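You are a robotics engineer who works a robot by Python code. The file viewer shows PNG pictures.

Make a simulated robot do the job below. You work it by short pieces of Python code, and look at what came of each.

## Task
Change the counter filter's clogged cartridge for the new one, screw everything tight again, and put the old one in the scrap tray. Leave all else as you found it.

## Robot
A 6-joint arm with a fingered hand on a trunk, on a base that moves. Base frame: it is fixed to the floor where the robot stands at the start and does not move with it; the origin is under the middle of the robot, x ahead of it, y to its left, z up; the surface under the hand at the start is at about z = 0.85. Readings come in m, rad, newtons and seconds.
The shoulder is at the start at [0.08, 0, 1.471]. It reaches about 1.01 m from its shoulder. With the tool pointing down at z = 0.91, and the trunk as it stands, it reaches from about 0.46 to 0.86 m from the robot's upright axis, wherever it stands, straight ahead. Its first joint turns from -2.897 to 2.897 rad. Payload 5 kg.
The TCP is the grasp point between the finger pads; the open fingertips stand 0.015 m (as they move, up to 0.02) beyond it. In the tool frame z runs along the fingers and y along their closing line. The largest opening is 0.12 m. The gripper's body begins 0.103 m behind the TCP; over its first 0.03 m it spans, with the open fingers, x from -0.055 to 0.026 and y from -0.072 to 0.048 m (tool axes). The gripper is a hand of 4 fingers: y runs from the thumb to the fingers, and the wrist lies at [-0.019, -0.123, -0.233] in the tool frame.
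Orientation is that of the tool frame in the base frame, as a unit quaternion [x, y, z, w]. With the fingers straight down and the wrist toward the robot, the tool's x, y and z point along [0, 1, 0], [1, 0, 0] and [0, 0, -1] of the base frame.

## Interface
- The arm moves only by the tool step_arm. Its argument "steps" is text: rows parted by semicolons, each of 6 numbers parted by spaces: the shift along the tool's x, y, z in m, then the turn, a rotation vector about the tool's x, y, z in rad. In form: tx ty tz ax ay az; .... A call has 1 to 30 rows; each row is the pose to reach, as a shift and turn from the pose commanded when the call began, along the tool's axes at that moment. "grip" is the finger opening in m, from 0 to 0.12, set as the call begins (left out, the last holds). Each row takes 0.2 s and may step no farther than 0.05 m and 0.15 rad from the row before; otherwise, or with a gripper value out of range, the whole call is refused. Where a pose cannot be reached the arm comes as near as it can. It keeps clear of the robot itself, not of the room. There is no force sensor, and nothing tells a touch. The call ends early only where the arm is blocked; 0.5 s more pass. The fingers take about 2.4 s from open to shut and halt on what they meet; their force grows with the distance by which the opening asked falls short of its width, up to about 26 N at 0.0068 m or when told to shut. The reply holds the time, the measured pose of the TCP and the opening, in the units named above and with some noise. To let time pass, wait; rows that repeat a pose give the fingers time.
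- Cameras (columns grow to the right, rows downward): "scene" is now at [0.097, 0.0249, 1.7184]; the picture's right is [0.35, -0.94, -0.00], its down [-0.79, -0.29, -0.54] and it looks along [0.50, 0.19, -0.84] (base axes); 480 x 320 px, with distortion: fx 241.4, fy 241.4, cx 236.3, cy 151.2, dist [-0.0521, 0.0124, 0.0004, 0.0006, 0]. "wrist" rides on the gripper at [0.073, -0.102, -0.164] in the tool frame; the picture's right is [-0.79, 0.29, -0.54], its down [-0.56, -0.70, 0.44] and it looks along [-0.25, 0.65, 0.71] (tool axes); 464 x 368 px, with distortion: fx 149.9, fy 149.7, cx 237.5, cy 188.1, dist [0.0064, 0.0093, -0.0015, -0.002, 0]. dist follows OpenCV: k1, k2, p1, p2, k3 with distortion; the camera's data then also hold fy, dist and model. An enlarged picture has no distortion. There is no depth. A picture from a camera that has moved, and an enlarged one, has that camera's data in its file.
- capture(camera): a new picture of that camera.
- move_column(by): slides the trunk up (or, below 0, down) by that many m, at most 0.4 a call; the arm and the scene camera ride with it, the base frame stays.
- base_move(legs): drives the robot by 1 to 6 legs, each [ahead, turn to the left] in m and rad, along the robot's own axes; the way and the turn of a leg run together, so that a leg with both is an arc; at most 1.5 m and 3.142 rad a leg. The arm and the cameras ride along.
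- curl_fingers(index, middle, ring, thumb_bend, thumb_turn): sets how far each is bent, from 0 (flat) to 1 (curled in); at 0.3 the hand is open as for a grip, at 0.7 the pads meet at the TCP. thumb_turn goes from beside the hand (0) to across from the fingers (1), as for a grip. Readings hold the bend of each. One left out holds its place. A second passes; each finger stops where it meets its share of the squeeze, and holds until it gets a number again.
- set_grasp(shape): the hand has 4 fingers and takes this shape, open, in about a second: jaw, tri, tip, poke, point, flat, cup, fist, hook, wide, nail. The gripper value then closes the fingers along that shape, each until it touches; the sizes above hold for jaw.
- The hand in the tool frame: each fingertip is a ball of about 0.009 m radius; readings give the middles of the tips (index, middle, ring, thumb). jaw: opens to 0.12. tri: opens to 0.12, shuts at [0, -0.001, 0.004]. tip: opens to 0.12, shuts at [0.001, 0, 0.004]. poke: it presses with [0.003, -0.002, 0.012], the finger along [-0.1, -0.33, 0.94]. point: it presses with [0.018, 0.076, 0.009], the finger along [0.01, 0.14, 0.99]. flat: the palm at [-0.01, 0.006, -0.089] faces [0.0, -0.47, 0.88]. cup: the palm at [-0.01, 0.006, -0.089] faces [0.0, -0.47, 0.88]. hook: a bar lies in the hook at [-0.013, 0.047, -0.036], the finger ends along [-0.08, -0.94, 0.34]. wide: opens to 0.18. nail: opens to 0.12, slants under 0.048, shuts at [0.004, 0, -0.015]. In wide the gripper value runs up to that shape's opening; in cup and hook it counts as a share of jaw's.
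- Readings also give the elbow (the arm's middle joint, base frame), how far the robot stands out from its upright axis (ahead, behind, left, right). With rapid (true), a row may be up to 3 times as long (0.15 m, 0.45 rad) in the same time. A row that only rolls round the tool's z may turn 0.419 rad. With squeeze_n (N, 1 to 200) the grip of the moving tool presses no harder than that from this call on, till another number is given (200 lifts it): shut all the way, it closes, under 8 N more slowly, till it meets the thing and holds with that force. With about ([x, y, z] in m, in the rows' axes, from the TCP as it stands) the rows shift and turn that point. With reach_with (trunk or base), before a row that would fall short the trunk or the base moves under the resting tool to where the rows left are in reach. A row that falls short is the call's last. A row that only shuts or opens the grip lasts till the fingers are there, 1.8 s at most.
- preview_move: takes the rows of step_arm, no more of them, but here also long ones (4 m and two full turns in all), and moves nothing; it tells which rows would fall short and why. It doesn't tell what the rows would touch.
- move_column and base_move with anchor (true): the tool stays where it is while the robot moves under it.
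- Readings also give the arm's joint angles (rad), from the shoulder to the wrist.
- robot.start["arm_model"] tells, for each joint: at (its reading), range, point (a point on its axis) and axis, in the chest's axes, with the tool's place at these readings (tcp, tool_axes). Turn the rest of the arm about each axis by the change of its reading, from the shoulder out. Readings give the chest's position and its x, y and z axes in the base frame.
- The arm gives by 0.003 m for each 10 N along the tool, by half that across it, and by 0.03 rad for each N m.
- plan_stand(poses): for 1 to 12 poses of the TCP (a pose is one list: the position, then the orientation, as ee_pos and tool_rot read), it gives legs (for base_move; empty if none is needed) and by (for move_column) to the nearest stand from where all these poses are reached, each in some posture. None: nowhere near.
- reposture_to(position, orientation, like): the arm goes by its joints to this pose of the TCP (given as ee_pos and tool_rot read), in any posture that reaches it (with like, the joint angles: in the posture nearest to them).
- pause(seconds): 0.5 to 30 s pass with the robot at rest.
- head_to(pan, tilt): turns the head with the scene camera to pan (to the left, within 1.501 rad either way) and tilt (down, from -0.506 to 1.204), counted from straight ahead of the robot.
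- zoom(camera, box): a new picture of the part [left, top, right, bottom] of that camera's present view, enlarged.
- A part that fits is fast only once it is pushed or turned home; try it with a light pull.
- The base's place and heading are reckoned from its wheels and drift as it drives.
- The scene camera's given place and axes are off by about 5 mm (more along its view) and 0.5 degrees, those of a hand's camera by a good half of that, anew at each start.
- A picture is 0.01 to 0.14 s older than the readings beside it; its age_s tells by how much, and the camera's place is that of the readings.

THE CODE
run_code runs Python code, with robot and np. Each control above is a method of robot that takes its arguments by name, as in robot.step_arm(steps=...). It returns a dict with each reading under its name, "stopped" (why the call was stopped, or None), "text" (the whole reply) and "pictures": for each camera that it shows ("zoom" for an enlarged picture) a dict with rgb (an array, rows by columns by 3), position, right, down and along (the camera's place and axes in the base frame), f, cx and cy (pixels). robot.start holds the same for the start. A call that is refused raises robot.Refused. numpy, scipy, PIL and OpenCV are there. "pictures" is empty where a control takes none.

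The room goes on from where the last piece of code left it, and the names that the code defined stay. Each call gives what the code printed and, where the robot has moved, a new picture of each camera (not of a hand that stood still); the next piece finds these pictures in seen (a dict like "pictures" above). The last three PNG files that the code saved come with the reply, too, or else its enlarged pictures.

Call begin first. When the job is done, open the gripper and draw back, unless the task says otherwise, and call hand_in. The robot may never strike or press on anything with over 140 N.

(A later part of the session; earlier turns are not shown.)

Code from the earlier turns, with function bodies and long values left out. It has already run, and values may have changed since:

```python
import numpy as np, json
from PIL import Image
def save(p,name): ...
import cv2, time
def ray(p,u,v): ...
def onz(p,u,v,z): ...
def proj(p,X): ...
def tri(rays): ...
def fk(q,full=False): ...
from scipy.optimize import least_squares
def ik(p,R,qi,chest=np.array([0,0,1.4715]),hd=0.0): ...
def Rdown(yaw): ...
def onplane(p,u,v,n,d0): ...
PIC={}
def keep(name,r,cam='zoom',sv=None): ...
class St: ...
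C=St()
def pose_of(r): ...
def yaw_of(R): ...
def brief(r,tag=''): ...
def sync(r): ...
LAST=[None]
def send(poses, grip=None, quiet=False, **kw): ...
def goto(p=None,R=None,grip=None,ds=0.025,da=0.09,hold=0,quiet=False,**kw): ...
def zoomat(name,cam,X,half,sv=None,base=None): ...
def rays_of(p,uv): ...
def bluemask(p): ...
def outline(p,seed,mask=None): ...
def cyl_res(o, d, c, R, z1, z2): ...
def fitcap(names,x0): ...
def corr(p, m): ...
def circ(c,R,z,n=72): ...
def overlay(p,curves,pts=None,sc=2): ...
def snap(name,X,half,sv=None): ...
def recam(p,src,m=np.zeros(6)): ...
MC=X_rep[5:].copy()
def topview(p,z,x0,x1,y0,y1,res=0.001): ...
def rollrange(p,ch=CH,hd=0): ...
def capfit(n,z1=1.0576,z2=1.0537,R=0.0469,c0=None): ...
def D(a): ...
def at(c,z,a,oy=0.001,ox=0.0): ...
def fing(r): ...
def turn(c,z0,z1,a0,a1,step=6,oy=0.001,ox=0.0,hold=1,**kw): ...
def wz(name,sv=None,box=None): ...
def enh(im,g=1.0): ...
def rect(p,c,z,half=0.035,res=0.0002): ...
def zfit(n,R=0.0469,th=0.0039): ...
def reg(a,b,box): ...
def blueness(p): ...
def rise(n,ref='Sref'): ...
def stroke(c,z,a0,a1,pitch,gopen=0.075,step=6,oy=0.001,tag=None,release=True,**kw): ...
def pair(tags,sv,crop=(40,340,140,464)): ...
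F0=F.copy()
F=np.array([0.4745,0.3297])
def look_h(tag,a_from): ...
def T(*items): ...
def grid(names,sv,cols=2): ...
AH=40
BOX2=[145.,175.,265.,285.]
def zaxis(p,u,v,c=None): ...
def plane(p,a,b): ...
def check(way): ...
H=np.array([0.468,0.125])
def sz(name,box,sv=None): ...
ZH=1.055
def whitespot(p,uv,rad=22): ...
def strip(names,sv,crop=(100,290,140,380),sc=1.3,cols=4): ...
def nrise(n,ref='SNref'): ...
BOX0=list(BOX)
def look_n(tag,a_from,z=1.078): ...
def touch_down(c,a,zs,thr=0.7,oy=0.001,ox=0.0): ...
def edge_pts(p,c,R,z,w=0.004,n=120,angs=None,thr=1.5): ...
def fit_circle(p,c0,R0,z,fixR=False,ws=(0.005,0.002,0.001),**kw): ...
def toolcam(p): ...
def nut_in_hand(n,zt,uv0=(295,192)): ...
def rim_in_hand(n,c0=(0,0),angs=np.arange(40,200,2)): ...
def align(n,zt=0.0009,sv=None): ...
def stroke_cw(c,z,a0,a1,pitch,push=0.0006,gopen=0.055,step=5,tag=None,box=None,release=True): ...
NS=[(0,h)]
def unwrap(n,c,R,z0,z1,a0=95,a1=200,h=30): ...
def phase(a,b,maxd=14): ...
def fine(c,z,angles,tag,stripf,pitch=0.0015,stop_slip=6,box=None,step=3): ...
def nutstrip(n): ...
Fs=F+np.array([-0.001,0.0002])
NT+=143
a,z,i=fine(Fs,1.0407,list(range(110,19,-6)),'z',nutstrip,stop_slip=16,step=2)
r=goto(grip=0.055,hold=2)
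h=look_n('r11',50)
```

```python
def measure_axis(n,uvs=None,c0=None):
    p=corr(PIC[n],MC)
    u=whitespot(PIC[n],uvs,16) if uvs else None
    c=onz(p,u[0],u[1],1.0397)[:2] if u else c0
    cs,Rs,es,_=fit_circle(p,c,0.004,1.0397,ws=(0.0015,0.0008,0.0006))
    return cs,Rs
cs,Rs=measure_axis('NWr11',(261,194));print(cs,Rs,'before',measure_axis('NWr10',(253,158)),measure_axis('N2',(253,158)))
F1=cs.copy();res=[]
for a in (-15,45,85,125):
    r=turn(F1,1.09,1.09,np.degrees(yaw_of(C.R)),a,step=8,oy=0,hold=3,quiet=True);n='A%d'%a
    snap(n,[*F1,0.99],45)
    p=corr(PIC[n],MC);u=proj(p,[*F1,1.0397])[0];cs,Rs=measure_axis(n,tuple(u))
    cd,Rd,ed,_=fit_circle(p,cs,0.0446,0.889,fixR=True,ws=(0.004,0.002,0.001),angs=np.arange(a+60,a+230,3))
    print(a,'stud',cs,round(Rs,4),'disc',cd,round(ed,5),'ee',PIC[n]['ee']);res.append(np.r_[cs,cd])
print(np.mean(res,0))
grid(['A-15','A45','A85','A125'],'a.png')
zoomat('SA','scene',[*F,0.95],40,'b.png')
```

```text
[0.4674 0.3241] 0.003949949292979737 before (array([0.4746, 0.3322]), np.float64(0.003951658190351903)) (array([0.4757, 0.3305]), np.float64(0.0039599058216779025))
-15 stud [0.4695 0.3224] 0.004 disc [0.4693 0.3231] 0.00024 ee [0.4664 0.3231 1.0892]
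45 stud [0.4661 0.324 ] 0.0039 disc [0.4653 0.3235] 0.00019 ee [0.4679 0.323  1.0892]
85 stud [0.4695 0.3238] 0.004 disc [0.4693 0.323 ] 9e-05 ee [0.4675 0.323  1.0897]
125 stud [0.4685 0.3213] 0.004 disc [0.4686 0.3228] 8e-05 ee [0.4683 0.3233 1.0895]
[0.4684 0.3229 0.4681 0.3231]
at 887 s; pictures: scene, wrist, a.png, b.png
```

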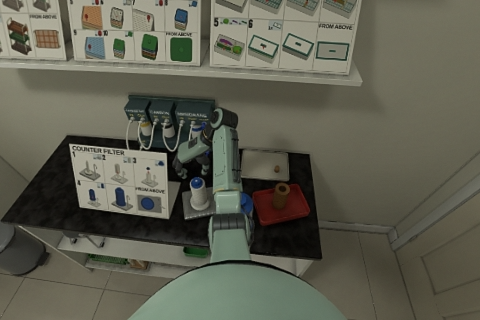

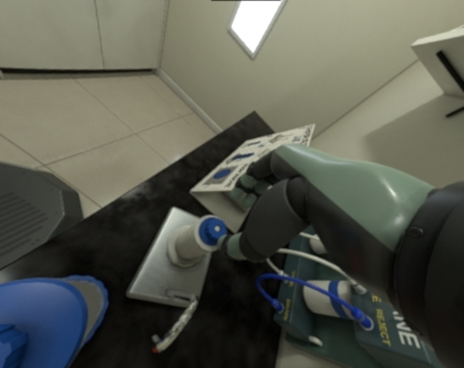

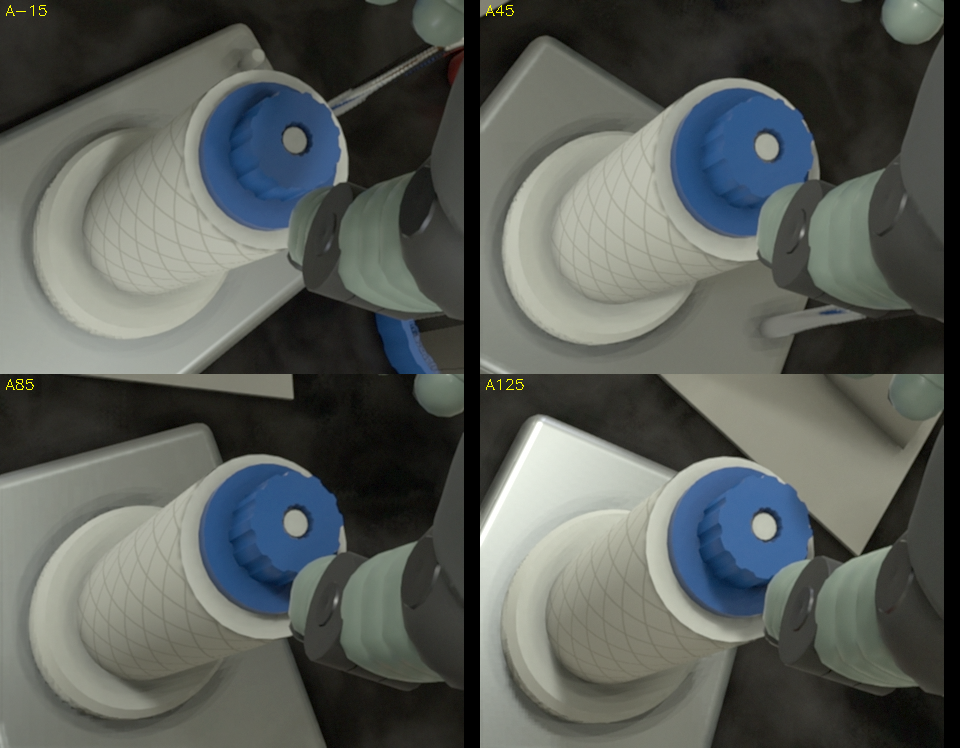

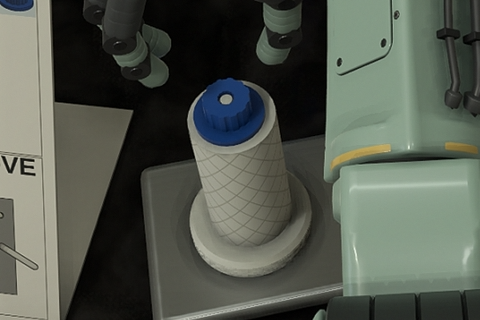

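```python
A=[]
for n in ['y14','y15']+['z%d'%i for i in range(0,11)]+['A45','NWr10']:
    a=rect(corr(PIC[n],MC),F+[0.0,0.0],0.872,half=0.12,res=0.001);a=(255*(a/255.)**0.7).astype(np.uint8);cv2.putText(a,n,(3,14),0,0.5,(255,255,0))
    cv2.line(a,(120,0),(120,240),(0,255,255));cv2.line(a,(0,120),(240,120),(0,255,255));A.append(a)
Image.fromarray(np.vstack([np.hstack(A[i:i+5]) for i in (0,5,10)])).save('a.png')
A=[]
for n in ['z0','z2','z4','z6','z8','z9','z10','A45']:
    a=np.asarray(PIC[n]['rgb']).astype(np.uint8);a=cv2.resize((255*(a/255.)**0.7).astype(np.uint8),None,fx=0.65,fy=0.65);cv2.putText(a,n,(3,14),0,0.5,(255,255,0));A.append(a)
Image.fromarray(np.vstack([np.hstack(A[i:i+4]) for i in (0,4)])).save('b.png')
```

```text
at 887 s; pictures: a.png, b.png
```

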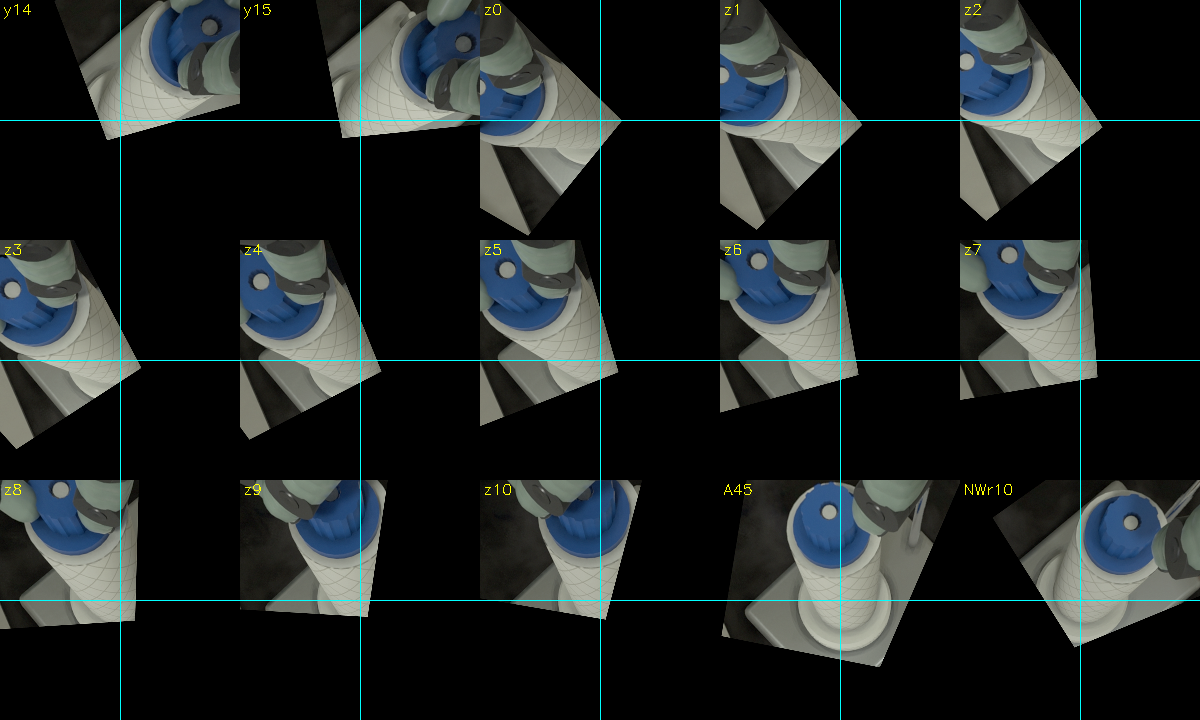

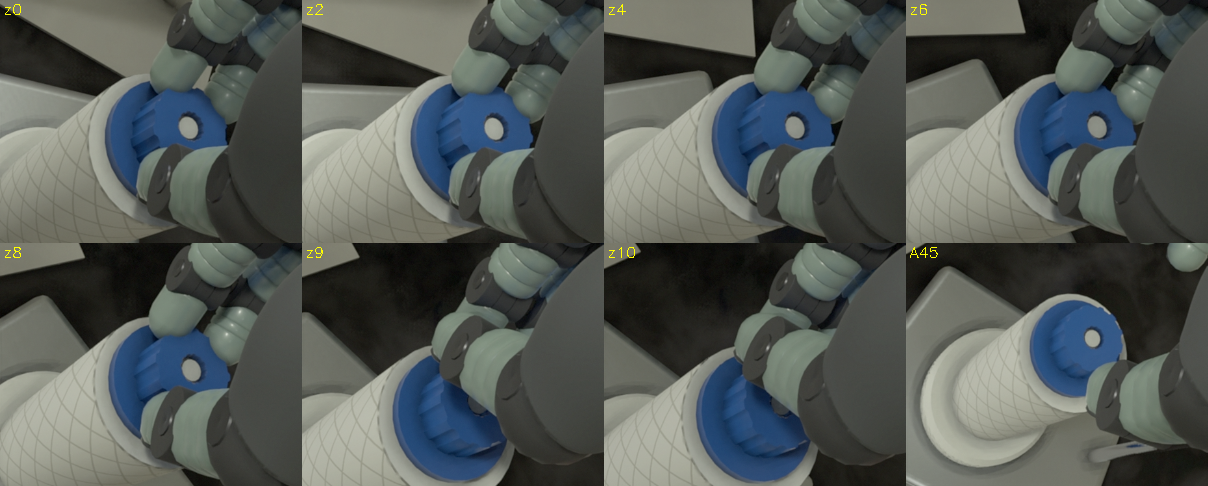

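```python
def flute_phase(n,uvs,zt=1.0405,R=0.0155,N_=None,angs=None,show=False):
    p=corr(PIC[n],MC)
    u=whitespot(PIC[n],uvs,18);c=onz(p,u[0],u[1],1.0397)[:2]
    c,_,_,_=fit_circle(p,c,0.004,1.0397,ws=(0.001,0.0006))
    return rect(p,c,zt,half=0.022,res=0.00015),c
A=[]
for n,uv in (('N1',(259,161)),('z0',(290,196)),('z4',(293,195)),('z8',(294,195)),('A85',(296,147)),('A125',(284,149))):
    a,c=flute_phase(n,uv);e=np.dstack([enh(a,0.8)]*3);a=(255*(a/255.)**0.7).astype(np.uint8);cv2.putText(a,n,(3,14),0,0.5,(255,255,0));A.append((a,e))
Image.fromarray(np.vstack([np.hstack([x[0] for x in A[:3]]),np.hstack([x[1] for x in A[:3]])])).save('a.png')
Image.fromarray(np.vstack([np.hstack([x[0] for x in A[3:]]),np.hstack([x[1] for x in A[3:]])])).save('b.png')
for n,pts in (('SN0',[(150,170),(400,140),(408,290)]),('SNr10',[(385,157),(411,310)]),('SNr11',[(388,160),(416,314)])):
    print(n,[onz(PIC[n],*u,0.868).round(4) for u in pts])
A=[rect(PIC[n],F,0.87,half=0.13,res=0.0006) for n in ('SN0','SA','SNr11')]
Image.fromarray(np.hstack([(255*(a/255.)**0.6).astype(np.uint8) for a in A])).save('c.png')
```

```text
SN0 [array([0.4771, 0.4342, 0.868 ]), array([0.5985, 0.2815, 0.868 ]), array([0.4916, 0.2075, 0.868 ])]
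SNr10 [array([0.5901, 0.2936, 0.868 ]), array([0.4888, 0.2065, 0.868 ])]
SNr11 [array([0.5892, 0.2898, 0.868 ]), array([0.488 , 0.2013, 0.868 ])]
at 887 s; pictures: a.png, b.png, c.png
```

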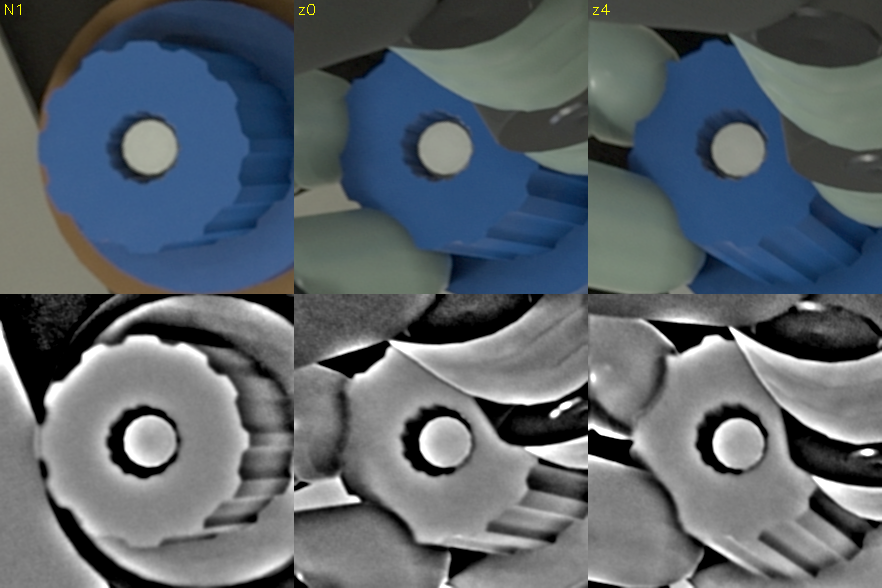

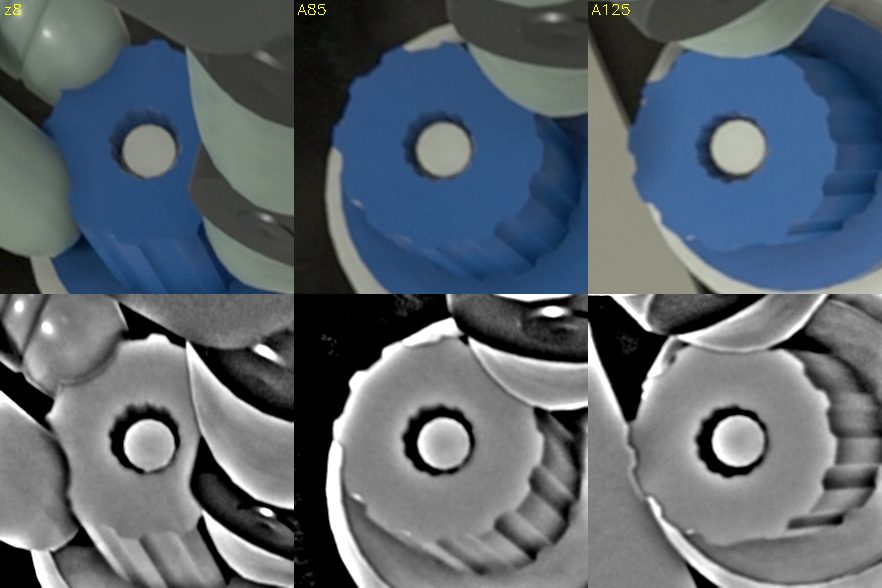

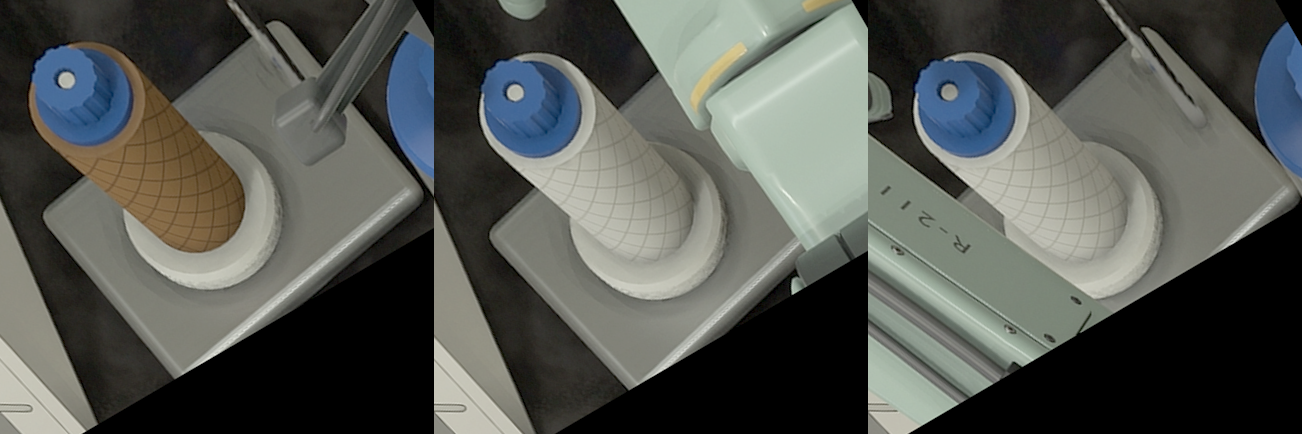

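```python
F2=np.array([0.4682,0.3226])
r=goto(*at(F2,1.13,125,0),quiet=True)
r=turn(F2,1.13,1.13,125,AH,step=8,oy=0,quiet=True,grip=0.075)
r=goto(*at(H,1.13,AH),ds=0.02,hold=1)
r=goto(*at(H,1.075,AH),ds=0.012,hold=1,quiet=True)
r=goto(*at(H,ZH,AH),ds=0.006,hold=2);wz('k0',box=BOX2)
print(reg(blueness(PIC['hrel']),blueness(PIC['k0']),(180,50,290,290)))
grid(['hrel','k0'],'a.png')
```

```text
t 892.5 pos [0.4663 0.1234 1.1285] dpos(mm) [-0.9 -1.  -1.5] yaw 39.9 drot(deg) [ 0.1 -0.2 -0.1] open 0.0731 stopped None
 t 895.2 pos [0.4671 0.123  1.0543] dpos(mm) [-0.1 -1.4 -0.7] yaw 39.9 drot(deg) [-0.  -0.1 -0.1] open 0.0731 stopped None
(array([-0.5494, -2.4438], dtype=float32), 0.9931930345914439)
at 895 s; pictures: scene, wrist, a.png
```

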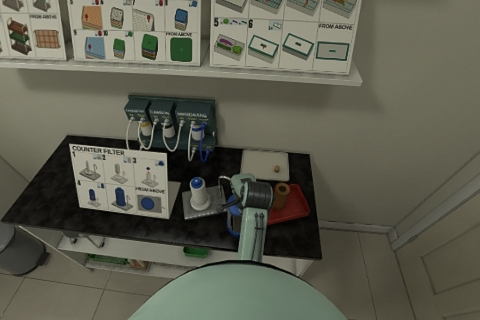

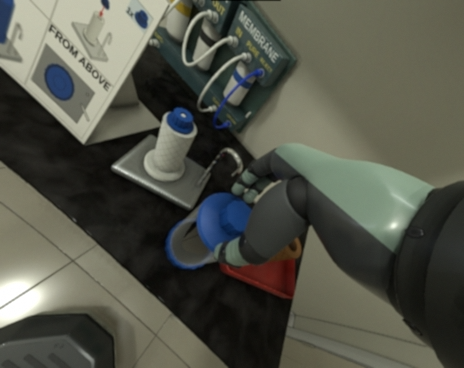

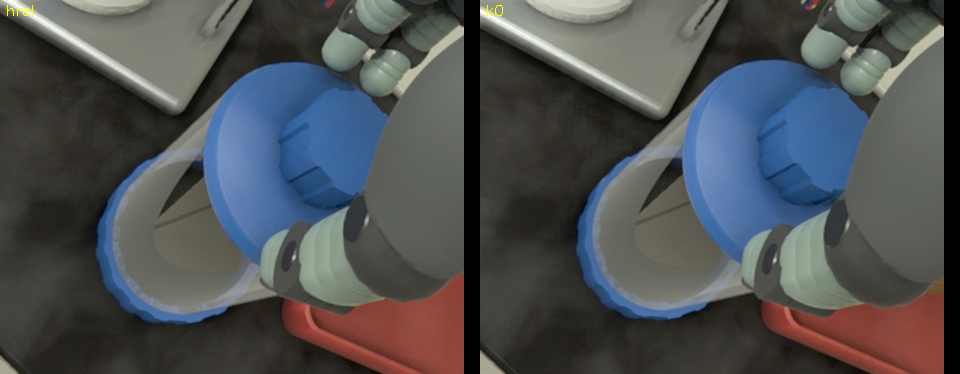

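```python
def cap_in_hand(n,zc=-0.0205,c0=(0,0)):
    # zc: height of the cap's rim (top edge) from the TCP
    p=toolcam(PIC[n]);ol=outline(PIC[n],proj(p,[[-0.02,0.025,zc]])[0]);o,d=rays_of(p,ol)
    P=o[:2]+d[:,:2]*((zc-o[2])/d[:,2])[:,None];an=np.degrees(np.arctan2(P[:,1],P[:,0]))%360;rr=np.linalg.norm(P,axis=1)
    m=(an>35)&(an<250)&(rr>0.04)&(rr<0.056)
    g=lambda y:cyl_res(o,d[m],y,0.0469,zc,zc-0.0039)
    s=least_squares(g,c0,loss='soft_l1',f_scale=0.001);s=least_squares(g,s.x,loss='cauchy',f_scale=0.0003);return s.x,np.median(abs(s.fun))
def ring_in_hand(n,zr=-0.1985,c0=(0,0)):
    p=toolcam(PIC[n]);m=bluemask(PIC[n]).astype(np.uint8)
    cs,_=cv2.findContours(m,cv2.RETR_EXTERNAL,cv2.CHAIN_APPROX_NONE);ol=np.vstack([c[:,0] for c in cs]).astype(float);o,d=rays_of(p,ol)
    r0=cyl_res(o,d,np.array(c0),0.0505,zr+0.016,zr);P=o[:2]+d[:,:2]*((zr-o[2])/d[:,2])[:,None];an=np.degrees(np.arctan2(P[:,1],P[:,0]))%360
    k=(abs(r0)<0.006)&(an>60)&(an<235);A=np.floor(an[k]/3).astype(int);idx=np.where(k)[0]
    sel=np.array([idx[A==a][np.argmax(r0[idx[A==a]])] for a in np.unique(A)])
    g=lambda y:cyl_res(o,d[sel],y,0.0505,zr+0.016,zr)
    s=least_squares(g,c0,loss='soft_l1',f_scale=0.001);return s.x,np.median(abs(s.fun))
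for n in ('h1w','h2','h3','h4','h5','hrel','k0'):
    c,e=cap_in_hand(n);cr,er=ring_in_hand(n);print(n,'cap',(c*1000).round(1),round(e*1000,2),'ring',(cr*1000).round(1),round(er*1000,2))
```

```text
h1w cap [-0.3  0.3] 0.2 ring [-2.2  2.1] 0.56
h2 cap [-0.5  0.5] 0.17 ring [-1.9  2.4] 0.68
h3 cap [-0.6  0.7] 0.33 ring [-1.7  2.4] 0.92
h4 cap [-0.6  0.7] 0.15 ring [-2.1  2.7] 0.83
h5 cap [-0.5  0.8] 0.16 ring [-2.6  2.5] 0.78
hrel cap [ 1.7 -2.5] 0.23 ring [-1.4 -0.8] 0.74
k0 cap [ 2.6 -1.6] 0.17 ring [0.5 0.2] 0.78
at 895 s; pictures: none, as the robot has not moved
```

```python
R40=D(AH);H2=H+0.0018*R40[:2,1]-0.0022*R40[:2,0]
r=goto(*at(H2,ZH,AH),hold=3);wz('k1',box=BOX2)
r=goto(grip=0.0,hold=2);fing(r);wz('k2',box=BOX2)
r=goto(*at(H2,1.075,AH),ds=0.004,hold=2);fing(r);wz('k3',box=BOX2)
for n in ('k1','k2','k3'):
    c,e=cap_in_hand(n);cr,er=ring_in_hand(n);print(n,'cap',(c*1000).round(1),round(e*1000,2),'ring',(cr*1000).round(1),round(er*1000,2))
grid(['k1','k2','k3','h5'],'a.png')
```

```text
t 896.1 pos [0.4686 0.1221 1.0562] dpos(mm) [-1.4 -1.7  1.2] yaw 39.9 drot(deg) [-0.  -0.1 -0.1] open 0.0731 stopped None
 t 898.8 pos [0.4688 0.1221 1.0558] dpos(mm) [-1.2 -1.7  0.8] yaw 39.9 drot(deg) [-0.1  0.  -0.1] open 0.0345 stopped None
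   open 0.0345 tips [[0.0108, 0.0253, 0.005], [-0.0122, 0.0261, 0.0041], [-0.0002, -0.0289, 0.0026]] bend [0.59, 0.59, 1.0, 0.57, 1.0]
 t 900.5 pos [0.4698 0.1222 1.0736] dpos(mm) [-0.2 -1.6 -1.4] yaw 39.9 drot(deg) [-0.  -0.1 -0.1] open 0.0345 stopped None
   open 0.0345 tips [[0.0108, 0.0253, 0.005], [-0.0122, 0.0261, 0.0041], [-0.0002, -0.0289, 0.0026]] bend [0.59, 0.59, 1.0, 0.57, 1.0]
k1 cap [0.9 0.7] 0.17 ring [-1.3  2.4] 0.73
k2 cap [0.4 0.4] 0.16 ring [-1.5  2. ] 0.82
k3 cap [0.4 0.3] 0.16 ring [-1.1  1.3] 0.78
at 901 s; pictures: scene, wrist, a.png
```

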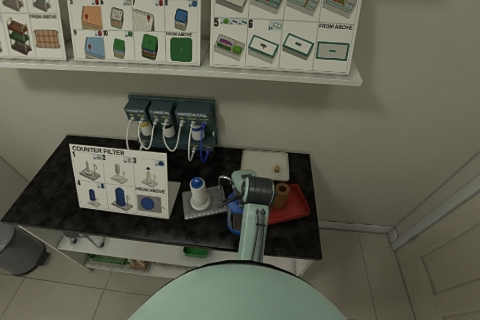

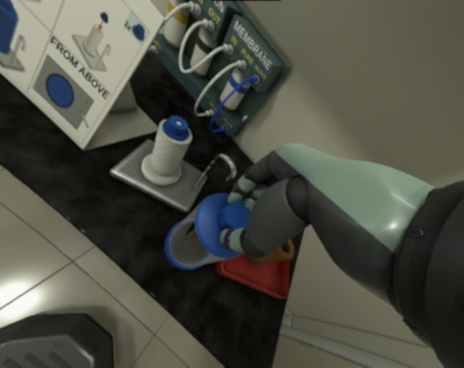

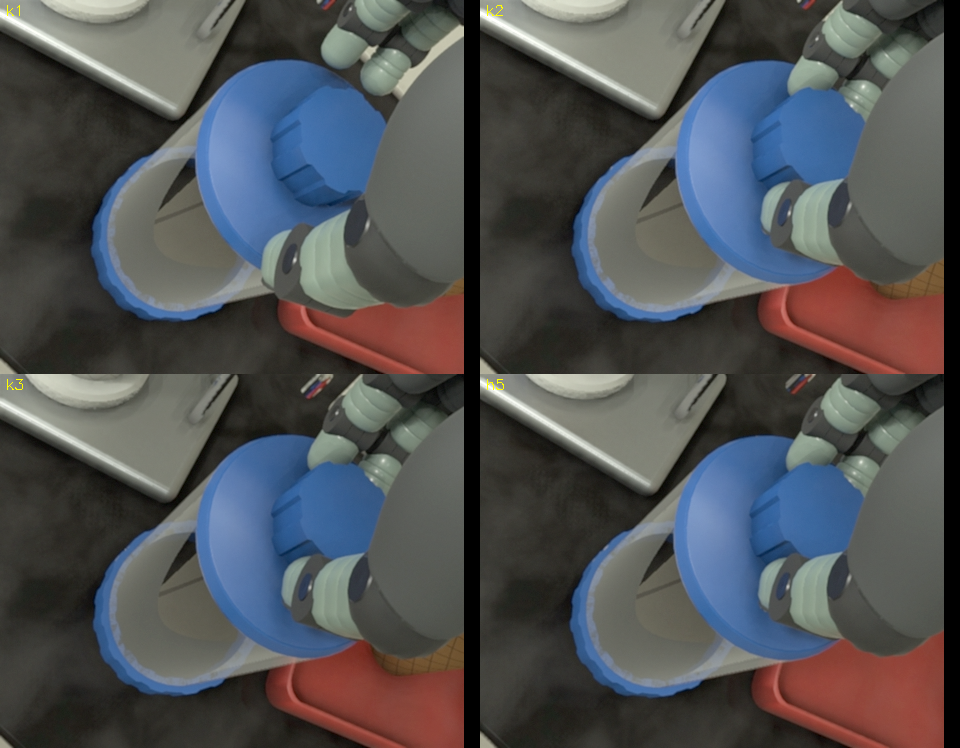

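```python
way=[at(H2,1.12,AH),at([0.50,0.112],1.17,AH),at([0.55,0.115],1.25,AH),at([0.535,0.24],1.283,AH),at(F2,1.283,AH)]
check(way)
for w in way:
    r=goto(*w,ds=0.015)
    if r['stopped']:break
r=goto(hold=2);fing(r);wz('k4',box=BOX2)
for n in ('k4',):
    c,e=cap_in_hand(n);cr,er=ring_in_hand(n);print(n,'cap',(c*1000).round(1),round(e*1000,2),'ring',(cr*1000).round(1),round(er*1000,2))
grid(['k4','h4'],'a.png')
```

```text
[0.47   0.1238 1.12  ] 0.0 [ 0.05  0.08  0.    2.21  0.19 -1.67 -0.24]
[0.4992 0.1114 1.17  ] 0.0 [ 0.11  0.21  0.    2.22  0.23 -1.81 -0.25]
[0.5492 0.1144 1.25  ] 0.0 [ 0.14  0.46  0.    2.14  0.26 -1.98 -0.23]
[0.5342 0.2394 1.283 ] 0.0 [-0.13  0.59  0.    2.03  0.09 -1.97 -0.08]
[0.4674 0.322  1.283 ] 0.0 [-0.36  0.58  0.    2.03 -0.06 -1.97  0.05]
 t 901.7 pos [0.4696 0.1231 1.1198] dpos(mm) [-0.4 -0.7 -0.2] yaw 39.9 drot(deg) [-0.  -0.1 -0.1] open 0.0344 stopped None
 t 903.1 pos [0.4984 0.1112 1.169 ] dpos(mm) [-0.8 -0.2 -1. ] yaw 39.9 drot(deg) [-0.  -0.1 -0.1] open 0.0344 stopped None
 t 905.0 pos [0.5497 0.1133 1.2507] dpos(mm) [ 0.5 -1.1  0.7] yaw 39.9 drot(deg) [-0.1  0.  -0.1] open 0.0344 stopped None
 t 907.3 pos [0.5332 0.2387 1.2821] dpos(mm) [-1.  -0.7 -0.9] yaw 39.9 drot(deg) [-0.2 -0.1 -0.1] open 0.0344 stopped None
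 t 909.3 pos [0.4661 0.3218 1.282 ] dpos(mm) [-1.3 -0.2 -1. ] yaw 39.8 drot(deg) [-0.2 -0.2 -0.2] open 0.0339 stopped None
 t 910.0 pos [0.466  0.3208 1.2812] dpos(mm) [-1.4 -1.2 -1.8] yaw 39.9 drot(deg) [-0.  -0.1 -0.1] open 0.0339 stopped None
   open 0.0339 tips [[0.0118, 0.025, 0.0049], [-0.0113, 0.0262, 0.0045], [-0.0018, -0.0285, 0.0026]] bend [0.59, 0.59, 1.0, 0.58, 1.0]
k4 cap [0.4 0.2] 0.19 ring [-1.4  2.4] 0.78
at 910 s; pictures: scene, wrist, a.png
```

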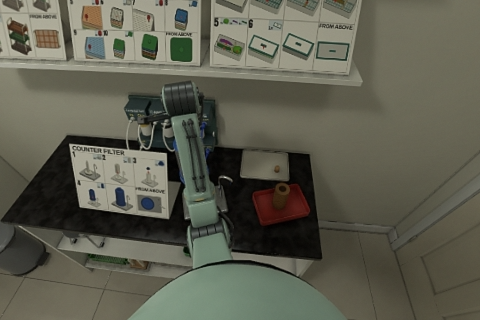

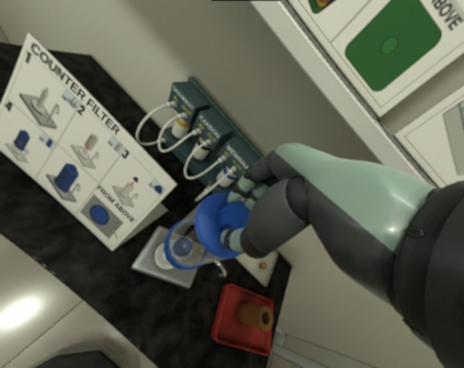

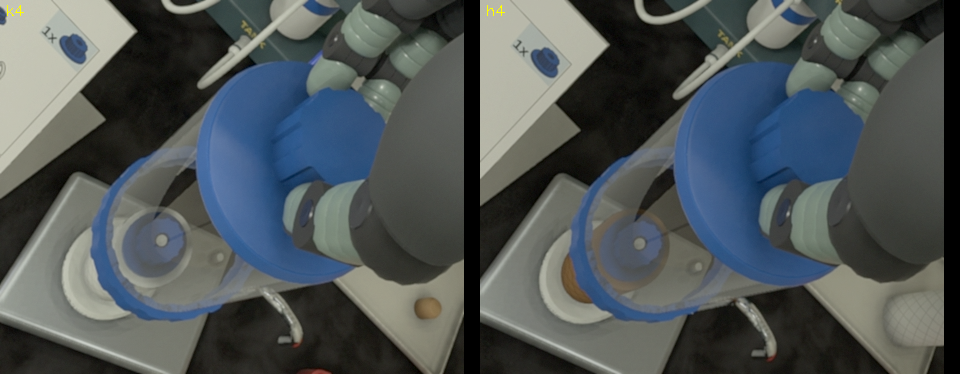

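```python
F3=F2+np.array([0.001,0.0004])
r=goto(*at(F3,1.25,AH),ds=0.008,hold=1)
r=goto(*at(F3,1.15,AH),ds=0.012,hold=3);fing(r);wz('k5',box=BOX2)
def disc_in_hand(n,angs):
    p=toolcam(PIC[n]);z=0.889-PIC[n]['ee'][2]
    c,R,e,pts=fit_circle(p,[0,0],0.0446,z,fixR=True,ws=(0.004,0.002,0.001),angs=angs);return c,e,z
ims=[]
for n in ('h3','k5'):
    c,e=cap_in_hand(n);cr,er=ring_in_hand(n);print(n,'cap',(c*1000).round(1),'ring',(cr*1000).round(1),PIC[n]['ee'])
    ims.append(cv2.resize((255*(np.asarray(PIC[n]['rgb'])[120:350,60:290]/255.)**0.7).astype(np.uint8),None,fx=2.5,fy=2.5,interpolation=cv2.INTER_CUBIC))
Image.fromarray(np.hstack(ims)).save('a.png')
```

```text
t 911.4 pos [0.4668 0.3224 1.2479] dpos(mm) [-1.6  0.  -2.1] yaw 39.9 drot(deg) [-0.1  0.  -0.1] open 0.034 stopped None
 t 913.9 pos [0.4695 0.321  1.149 ] dpos(mm) [ 1.1 -1.4 -1. ] yaw 39.9 drot(deg) [-0.  -0.1 -0.1] open 0.0342 stopped None
   open 0.0342 tips [[0.0118, 0.025, 0.0049], [-0.0113, 0.0262, 0.0045], [-0.0002, -0.0278, 0.0035]] bend [0.59, 0.59, 1.0, 0.56, 1.0]
h3 cap [-0.6  0.7] ring [-1.7  2.4] [0.475  0.3292 1.148 ]
k5 cap [0.4 0.5] ring [-1.6  2.8] [0.4695 0.321  1.149 ]
at 914 s; pictures: scene, wrist, a.png
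```

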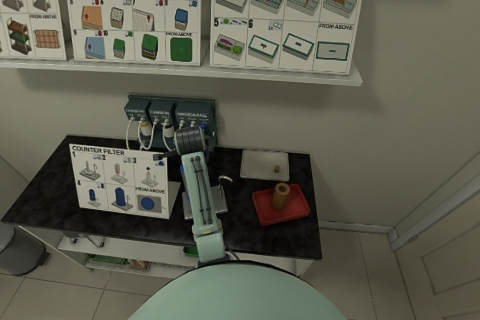

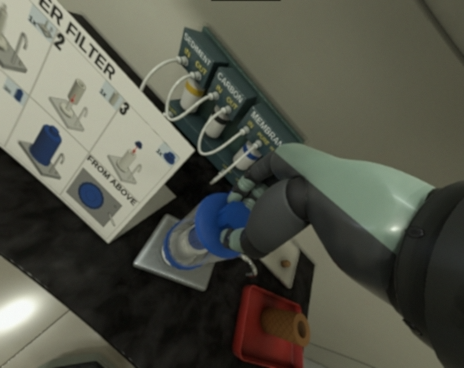

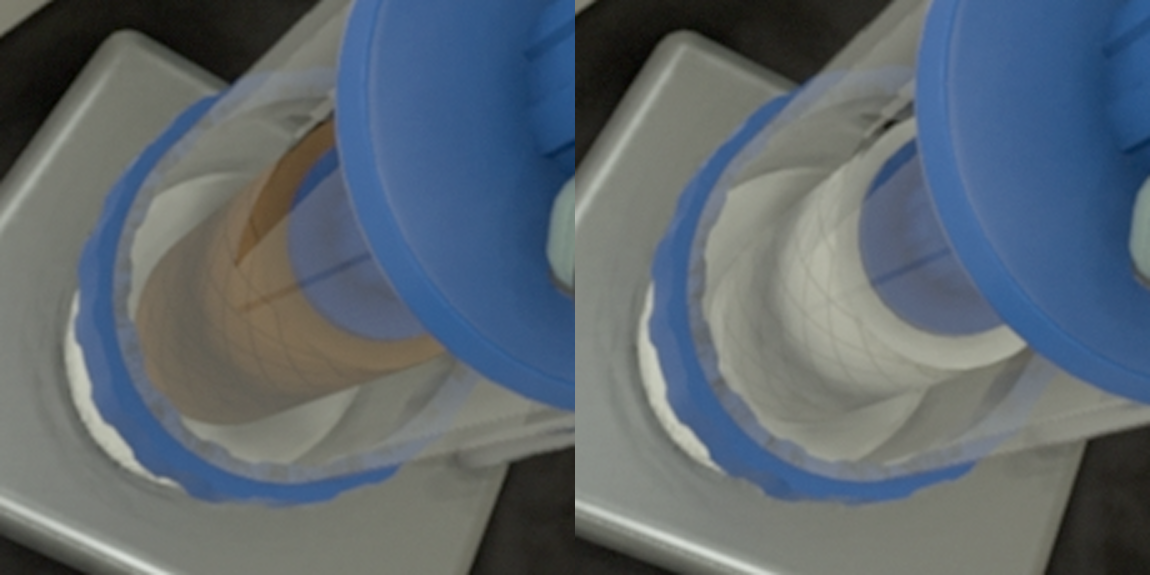

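```python
F3=F3+np.array([-0.0007,0.0007])
r=goto(*at(F3,1.11,AH),ds=0.008,hold=3);wz('k6',box=BOX2)
z,dz=touch_down(F3,AH,[1.104,1.101,1.098,1.096,1.094,1.092,1.090,1.0885,1.087,1.086],thr=0.8);wz('k7',box=BOX2);brief(LAST[0])
for n in ('h2','k6','k7'):
    c,e=cap_in_hand(n);cr,er=ring_in_hand(n);print(n,'cap',(c*1000).round(1),'ring',(cr*1000).round(1),PIC[n]['ee'])
grid(['h2','k6','h1w','k7'],'a.png')
```

```text
t 915.8 pos [0.4671 0.3227 1.1098] dpos(mm) [-0.6 -0.4 -0.2] yaw 39.9 drot(deg) [-0.  -0.1 -0.1] open 0.0342 stopped None
1.104 -0.5 0.0342 | 1.101 -1.3 0.0342 | 1.098 -1.0 0.0334 | 1.096 0.0 0.0325 | 1.094 0.8 0.0325 | 1.092 -0.1 0.0325 | 1.09 -1.2 0.0325 | 1.0885 -0.3 0.0325 | 1.087 0.0 0.0326 | 1.086 0.9 0.0326 | 
 t 923.2 pos [0.4681 0.3224 1.0869] dpos(mm) [ 0.4 -0.7  0.9] yaw 39.9 drot(deg) [-0.2 -0.1 -0.1] open 0.0326 stopped None
h2 cap [-0.5  0.5] ring [-1.9  2.4] [0.4743 0.3298 1.1085]
k6 cap [0.5 0.4] ring [-1.6  2.7] [0.4671 0.3227 1.1098]
k7 cap [0.4 0. ] ring [-1.   1.6] [0.4681 0.3224 1.0869]
at 923 s; pictures: scene, wrist, a.png
```

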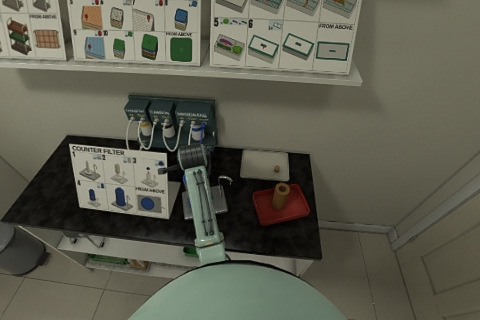

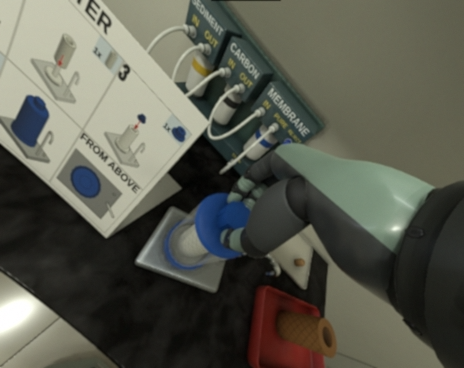

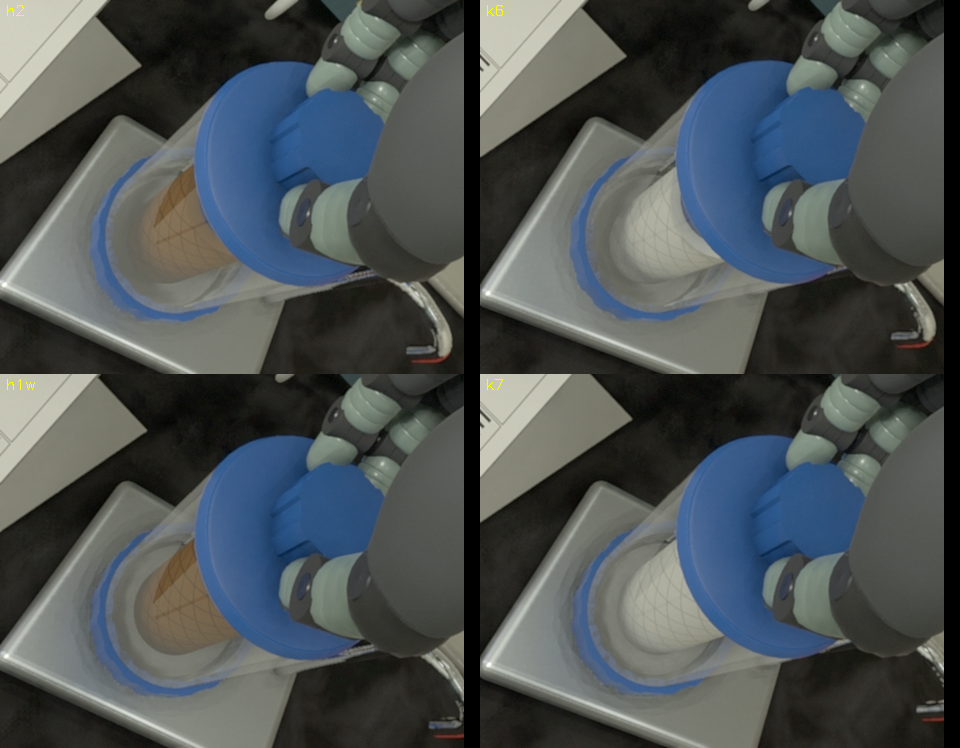

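```python
r=goto(*at(F3,1.0872,AH),hold=1,quiet=True)
r=goto(grip=0.075,hold=2);wz('k8',box=BOX2)
def look_h2(tag,a_from):
    r=goto(*at(F3,1.115,a_from),ds=0.012,quiet=True)
    r=turn(F0,1.115,1.135,a_from,-12,step=8,oy=0,hold=2,quiet=True)
    snap('HW'+tag,[*F3,1.07],40);zoomat('HS'+tag,'scene',[*F0,0.96],45)
look_h2('0',AH)
# shift of the stand in the scene picture, from the stud's tip against the still white tray
def spot3(n,uv): 
    u=whitespot(PIC[n],uv,8);return np.array(u[:2])
print('static',reg(PIC['SNr10']['rgb'],PIC['SNr11']['rgb'],(420,215,478,310)))
u0,u1=spot3('SNr10',(229,119)),spot3('SNr11',(232,130));print(u0,u1,PIC['SNr10']['cx'],PIC['SNr11']['cx'],PIC['SNr10']['cy'],PIC['SNr11']['cy'])
DS=onz(PIC['SNr10'],*u1,1.0397)-onz(PIC['SNr10'],*u0,1.0397);print('stand shift',DS)
def rise2(n,ref='Sref'):
    s1,v1=reg(PIC[ref]['rgb'],PIC[n]['rgb'],(450,20,478,108))
    s2,v2=reg(blueness(PIC[ref]),blueness(PIC[n]),(200,25,305,156))
    pr=proj(PIC[ref],[[*F0,1.058],[*F0,1.059],np.array([*F0,1.058])+DS]);g=pr[1]-pr[0];d=s2-s1-(pr[2]-pr[0])
    return round(float(d@g/(g@g)),2),d.round(2),s1.round(2),round(v1,3),round(v2,3)
try: print(rise2('HS0'))
except Exception as e: print(e)
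grid(['k8','HW0','HS0','Sref8'],'a.png')
```

```text
t 926.1 pos [0.4682 0.3219 1.086 ] dpos(mm) [ 0.5 -1.2 -1.2] yaw 39.8 drot(deg) [ 0.1 -0.2 -0.2] open 0.0726 stopped None
static (array([-0.5466, -0.1923], dtype=float32), 0.9969574974703415)
[229.1413 118.5326] [232.5684 130.3263] 471.4 471.0 -45.3 -44.7
stand shift [-0.0064 -0.0075  0.    ]
(8.41, array([-0.42, -6.96]), array([0.24, 0.27], dtype=float32), 0.998, 0.987)
at 929 s; pictures: scene, wrist, a.png
```

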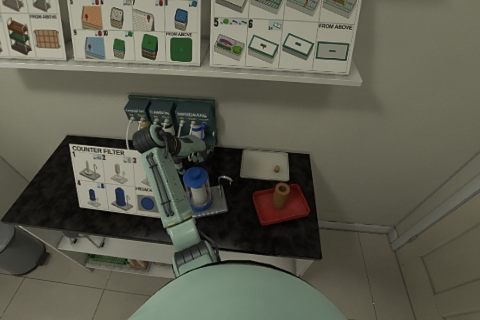

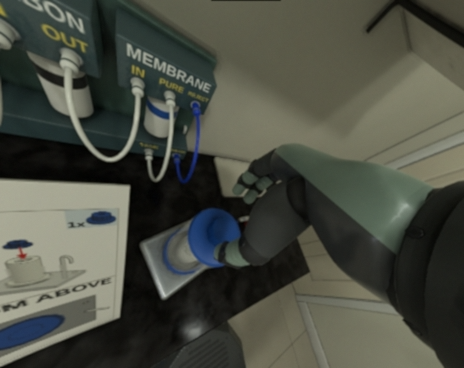

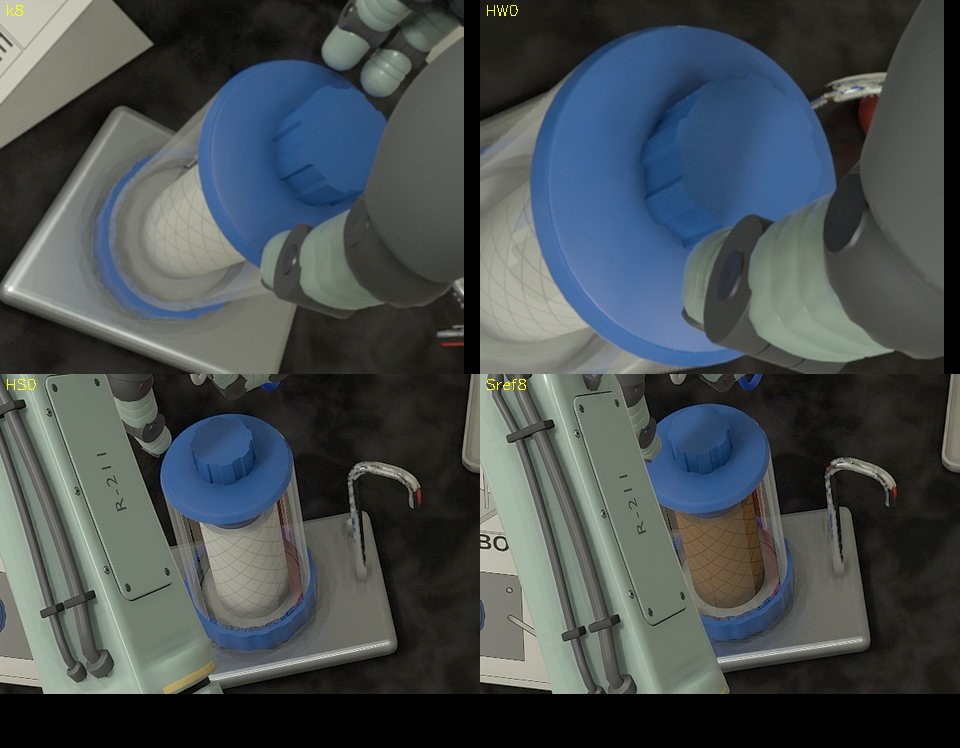

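```python
BOX=BOX0
FH=np.array([0.4679,0.3223]);HT=0;HS=[(0,8.41)]
def standmove(n): return reg(PIC['HS0']['rgb'],PIC[n]['rgb'],(335,125,405,290))[0].round(1)
for k in range(1,4):
    r=turn(FH,1.135,1.115,-12,130,step=8,quiet=True)
    r=stroke_cw(FH,1.079+HS[-1][1]/1000,130,-20,0.0028,push=0.0005,gopen=0.075,step=6,tag='s%d'%k);HT+=150
    look_h2(str(k),-20);x=rise2('HS%d'%k);print('HT',HT,'rise',x,'stand',standmove('HS%d'%k));HS.append((HT,x[0]))
    if r['stopped'] or np.abs(standmove('HS%d'%k)).max()>2: break
pair(['s%d'%(k-1),'s%d'%k] if k>1 else ['s1'],'a.png');grid(['HW%d'%k,'HS%d'%k],'b.png')
```

```text
grip t 936.8 pos [0.4685 0.3217 1.0868] dpos(mm) [-0.   0.2 -0.6] yaw 130.2 drot(deg) [ 0.3 -0.   0.2] open 0.0349 stopped None
   open 0.0349 tips [[0.0113, 0.0245, 0.0052], [-0.0114, 0.026, 0.0045], [0.0001, -0.0296, 0.003]] bend [0.59, 0.59, 1.0, 0.57, 1.0]
 t 942.6 pos [0.4677 0.3237 1.0854] dpos(mm) [ 0.7  1.1 -0.3] yaw -20.1 drot(deg) [-0.  -0.6 -0.1] open 0.034 stopped None
   open 0.034 tips [[0.0122, 0.0257, 0.005], [-0.0114, 0.026, 0.0045], [0.0012, -0.0268, 0.0033]] bend [0.59, 0.58, 1.0, 0.57, 1.0]
HT 150 rise (7.26, array([-0.35, -6.01]), array([ 0.22, -0.54], dtype=float32), 0.998, 0.989) stand [-0.1 -0.5]
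grip t 954.4 pos [0.4679 0.3204 1.0854] dpos(mm) [-0.6 -1.1 -0.9] yaw 130.0 drot(deg) [ 0.3 -0.1 -0. ] open 0.0345 stopped None
   open 0.0345 tips [[0.0109, 0.025, 0.006], [-0.0119, 0.0267, 0.0051], [0.0002, -0.0279, 0.0033]] bend [0.59, 0.58, 1.0, 0.58, 1.0]
 t 960.2 pos [0.4688 0.3234 1.085 ] dpos(mm) [1.8 0.8 0.4] yaw -20.2 drot(deg) [ 0.2 -0.5 -0.2] open 0.0324 stopped None
   open 0.0324 tips [[0.012, 0.025, 0.0051], [-0.0119, 0.0267, 0.0051], [0.0002, -0.0279, 0.0033]] bend [0.59, 0.58, 1.0, 0.58, 1.0]
HT 300 rise (6.12, array([-0.47, -5.03]), array([-0.15, -0.55], dtype=float32), 0.998, 0.992) stand [-0.5 -0.5]
grip t 971.9 pos [0.4683 0.3213 1.0843] dpos(mm) [-0.2 -0.2 -0.8] yaw 130.1 drot(deg) [0.  0.  0.1] open 0.0341 stopped None
   open 0.0341 tips [[0.0123, 0.0256, 0.004], [-0.0114, 0.026, 0.0036], [-0.0006, -0.0286, 0.0032]] bend [0.59, 0.59, 1.0, 0.58, 1.0]
 t 977.7 pos [0.4672 0.3215 1.0829] dpos(mm) [ 0.2 -1.1 -0.6] yaw -20.0 drot(deg) [ 0.2 -0.4 -0. ] open 0.0329 stopped None
   open 0.0329 tips [[0.0122, 0.0246, 0.006], [-0.0113, 0.0257, 0.005], [0.0012, -0.0288, 0.0042]] bend [0.59, 0.59, 1.0, 0.58, 1.0]
HT 450 rise (4.87, array([-0.05, -4.08]), array([-0.28, -0.57], dtype=float32), 0.997, 0.993) stand [-0.5 -0.5]
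at 982 s; pictures: scene, wrist, a.png, b.png
```

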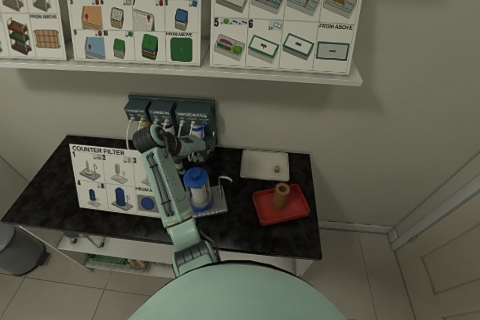

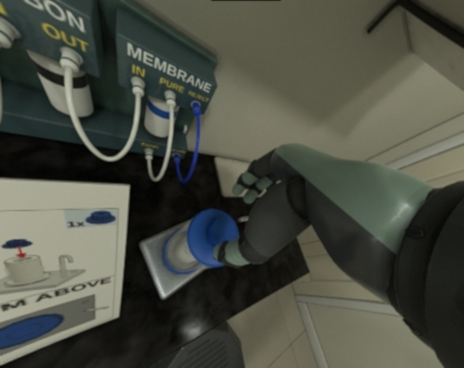

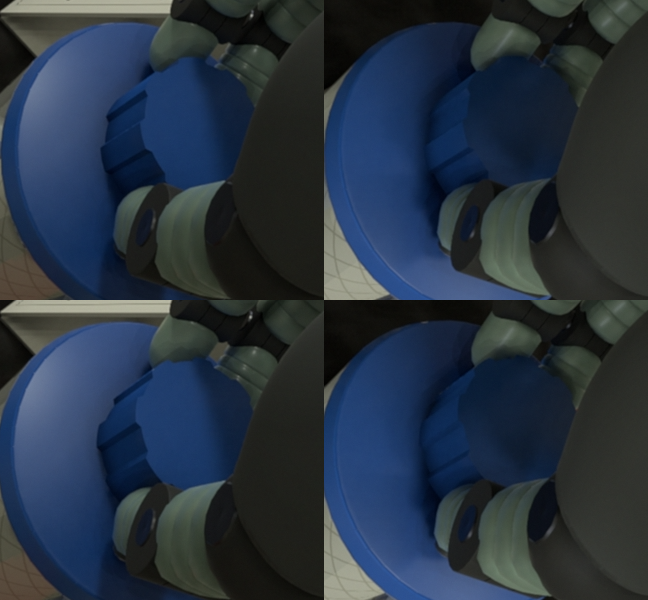

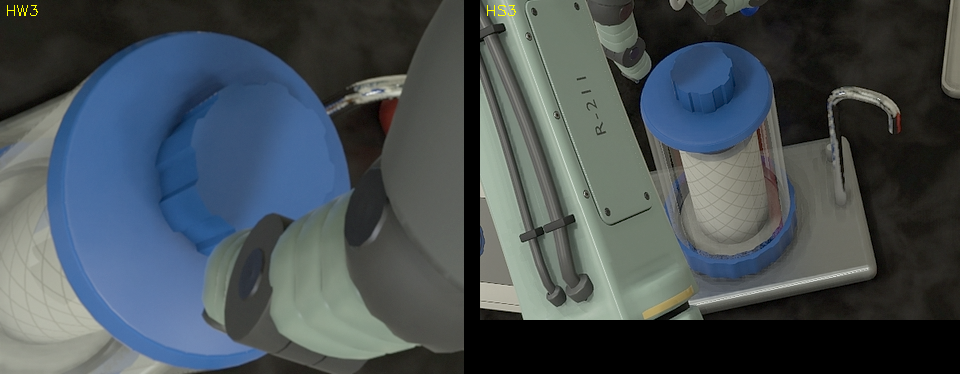

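```python
for k in range(4,7):
    r=turn(FH,1.135,1.115,-12,130,step=8,quiet=True)
    r=stroke_cw(FH,1.0788+HS[-1][1]/1000,130,-20,0.0028,push=0.0002,gopen=0.075,step=6,tag='s%d'%k);HT+=150
    look_h2(str(k),-20);x=rise2('HS%d'%k);print('HT',HT,'rise',x,'stand',standmove('HS%d'%k));HS.append((HT,x[0]))
    if r['stopped'] or np.abs(standmove('HS%d'%k)).max()>2 or HS[-2][1]-HS[-1][1]<0.7: break
pair(['s%d'%(k-1),'s%d'%k],'a.png');grid(['HW%d'%k,'HS%d'%k],'b.png')
```

```text
grip t 989.4 pos [0.4678 0.3213 1.0824] dpos(mm) [-0.7 -0.2 -1.3] yaw 130.0 drot(deg) [ 0.1  0.  -0. ] open 0.0326 stopped None
   open 0.0326 tips [[0.0125, 0.0247, 0.0052], [-0.0121, 0.026, 0.0047], [0.0006, -0.0286, 0.0035]] bend [0.6, 0.59, 1.0, 0.56, 1.0]
 t 995.1 pos [0.4702 0.3219 1.0822] dpos(mm) [ 3.2 -0.7 -0.1] yaw -20.0 drot(deg) [ 0.1 -0.3  0. ] open 0.0323 stopped None
   open 0.0323 tips [[0.0121, 0.0243, 0.005], [-0.0108, 0.0249, 0.0052], [0.0007, -0.0292, 0.0031]] bend [0.6, 0.59, 1.0, 0.57, 1.0]
HT 600 rise (3.78, array([ 0.11, -3.19]), array([ 0.24, -0.5 ], dtype=float32), 0.998, 0.994) stand [-0.1 -0.4]
grip t 1006.7 pos [0.4679 0.3215 1.0828] dpos(mm) [-0.6 -0.   0.2] yaw 130.0 drot(deg) [-0.1  0.1 -0. ] open 0.0348 stopped None
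   open 0.0348 tips [[0.0101, 0.0252, 0.005], [-0.0112, 0.026, 0.0054], [0.0, -0.0299, 0.0024]] bend [0.59, 0.59, 1.0, 0.57, 1.0]
 t 1012.5 pos [0.4691 0.3225 1.0805] dpos(mm) [ 2.1 -0.1 -0.7] yaw -20.1 drot(deg) [-0.1 -0.3 -0.1] open 0.0329 stopped None
   open 0.0329 tips [[0.0124, 0.0253, 0.0048], [-0.0112, 0.026, 0.0054], [0.0018, -0.0283, 0.0031]] bend [0.59, 0.59, 1.0, 0.57, 1.0]
HT 750 rise (2.52, array([ 0.06, -2.12]), array([-0.18, -0.54], dtype=float32), 0.998, 0.995) stand [-0.5 -0.4]
grip t 1024.1 pos [0.4681 0.3214 1.0816] dpos(mm) [-0.4 -0.1  0.3] yaw 130.0 drot(deg) [ 0.2 -0.3 -0. ] open 0.0346 stopped None
   open 0.0346 tips [[0.0112, 0.0253, 0.0049], [-0.0112, 0.026, 0.0049], [-0.0004, -0.0291, 0.0036]] bend [0.59, 0.59, 1.0, 0.57, 1.0]
 t 1029.9 pos [0.4676 0.3224 1.0798] dpos(mm) [ 0.6 -0.2 -0.2] yaw -20.0 drot(deg) [ 0.3 -0.5  0. ] open 0.0337 stopped None
   open 0.0337 tips [[0.0109, 0.0259, 0.0034], [-0.0112, 0.026, 0.0049], [0.0005, -0.028, 0.0034]] bend [0.59, 0.59, 1.0, 0.57, 1.0]
HT 900 rise (1.39, array([ 0.45, -1.26]), array([ 0.15, -0.56], dtype=float32), 0.998, 0.995) stand [-0.1 -0.4]
at 1034 s; pictures: scene, wrist, a.png, b.png
```

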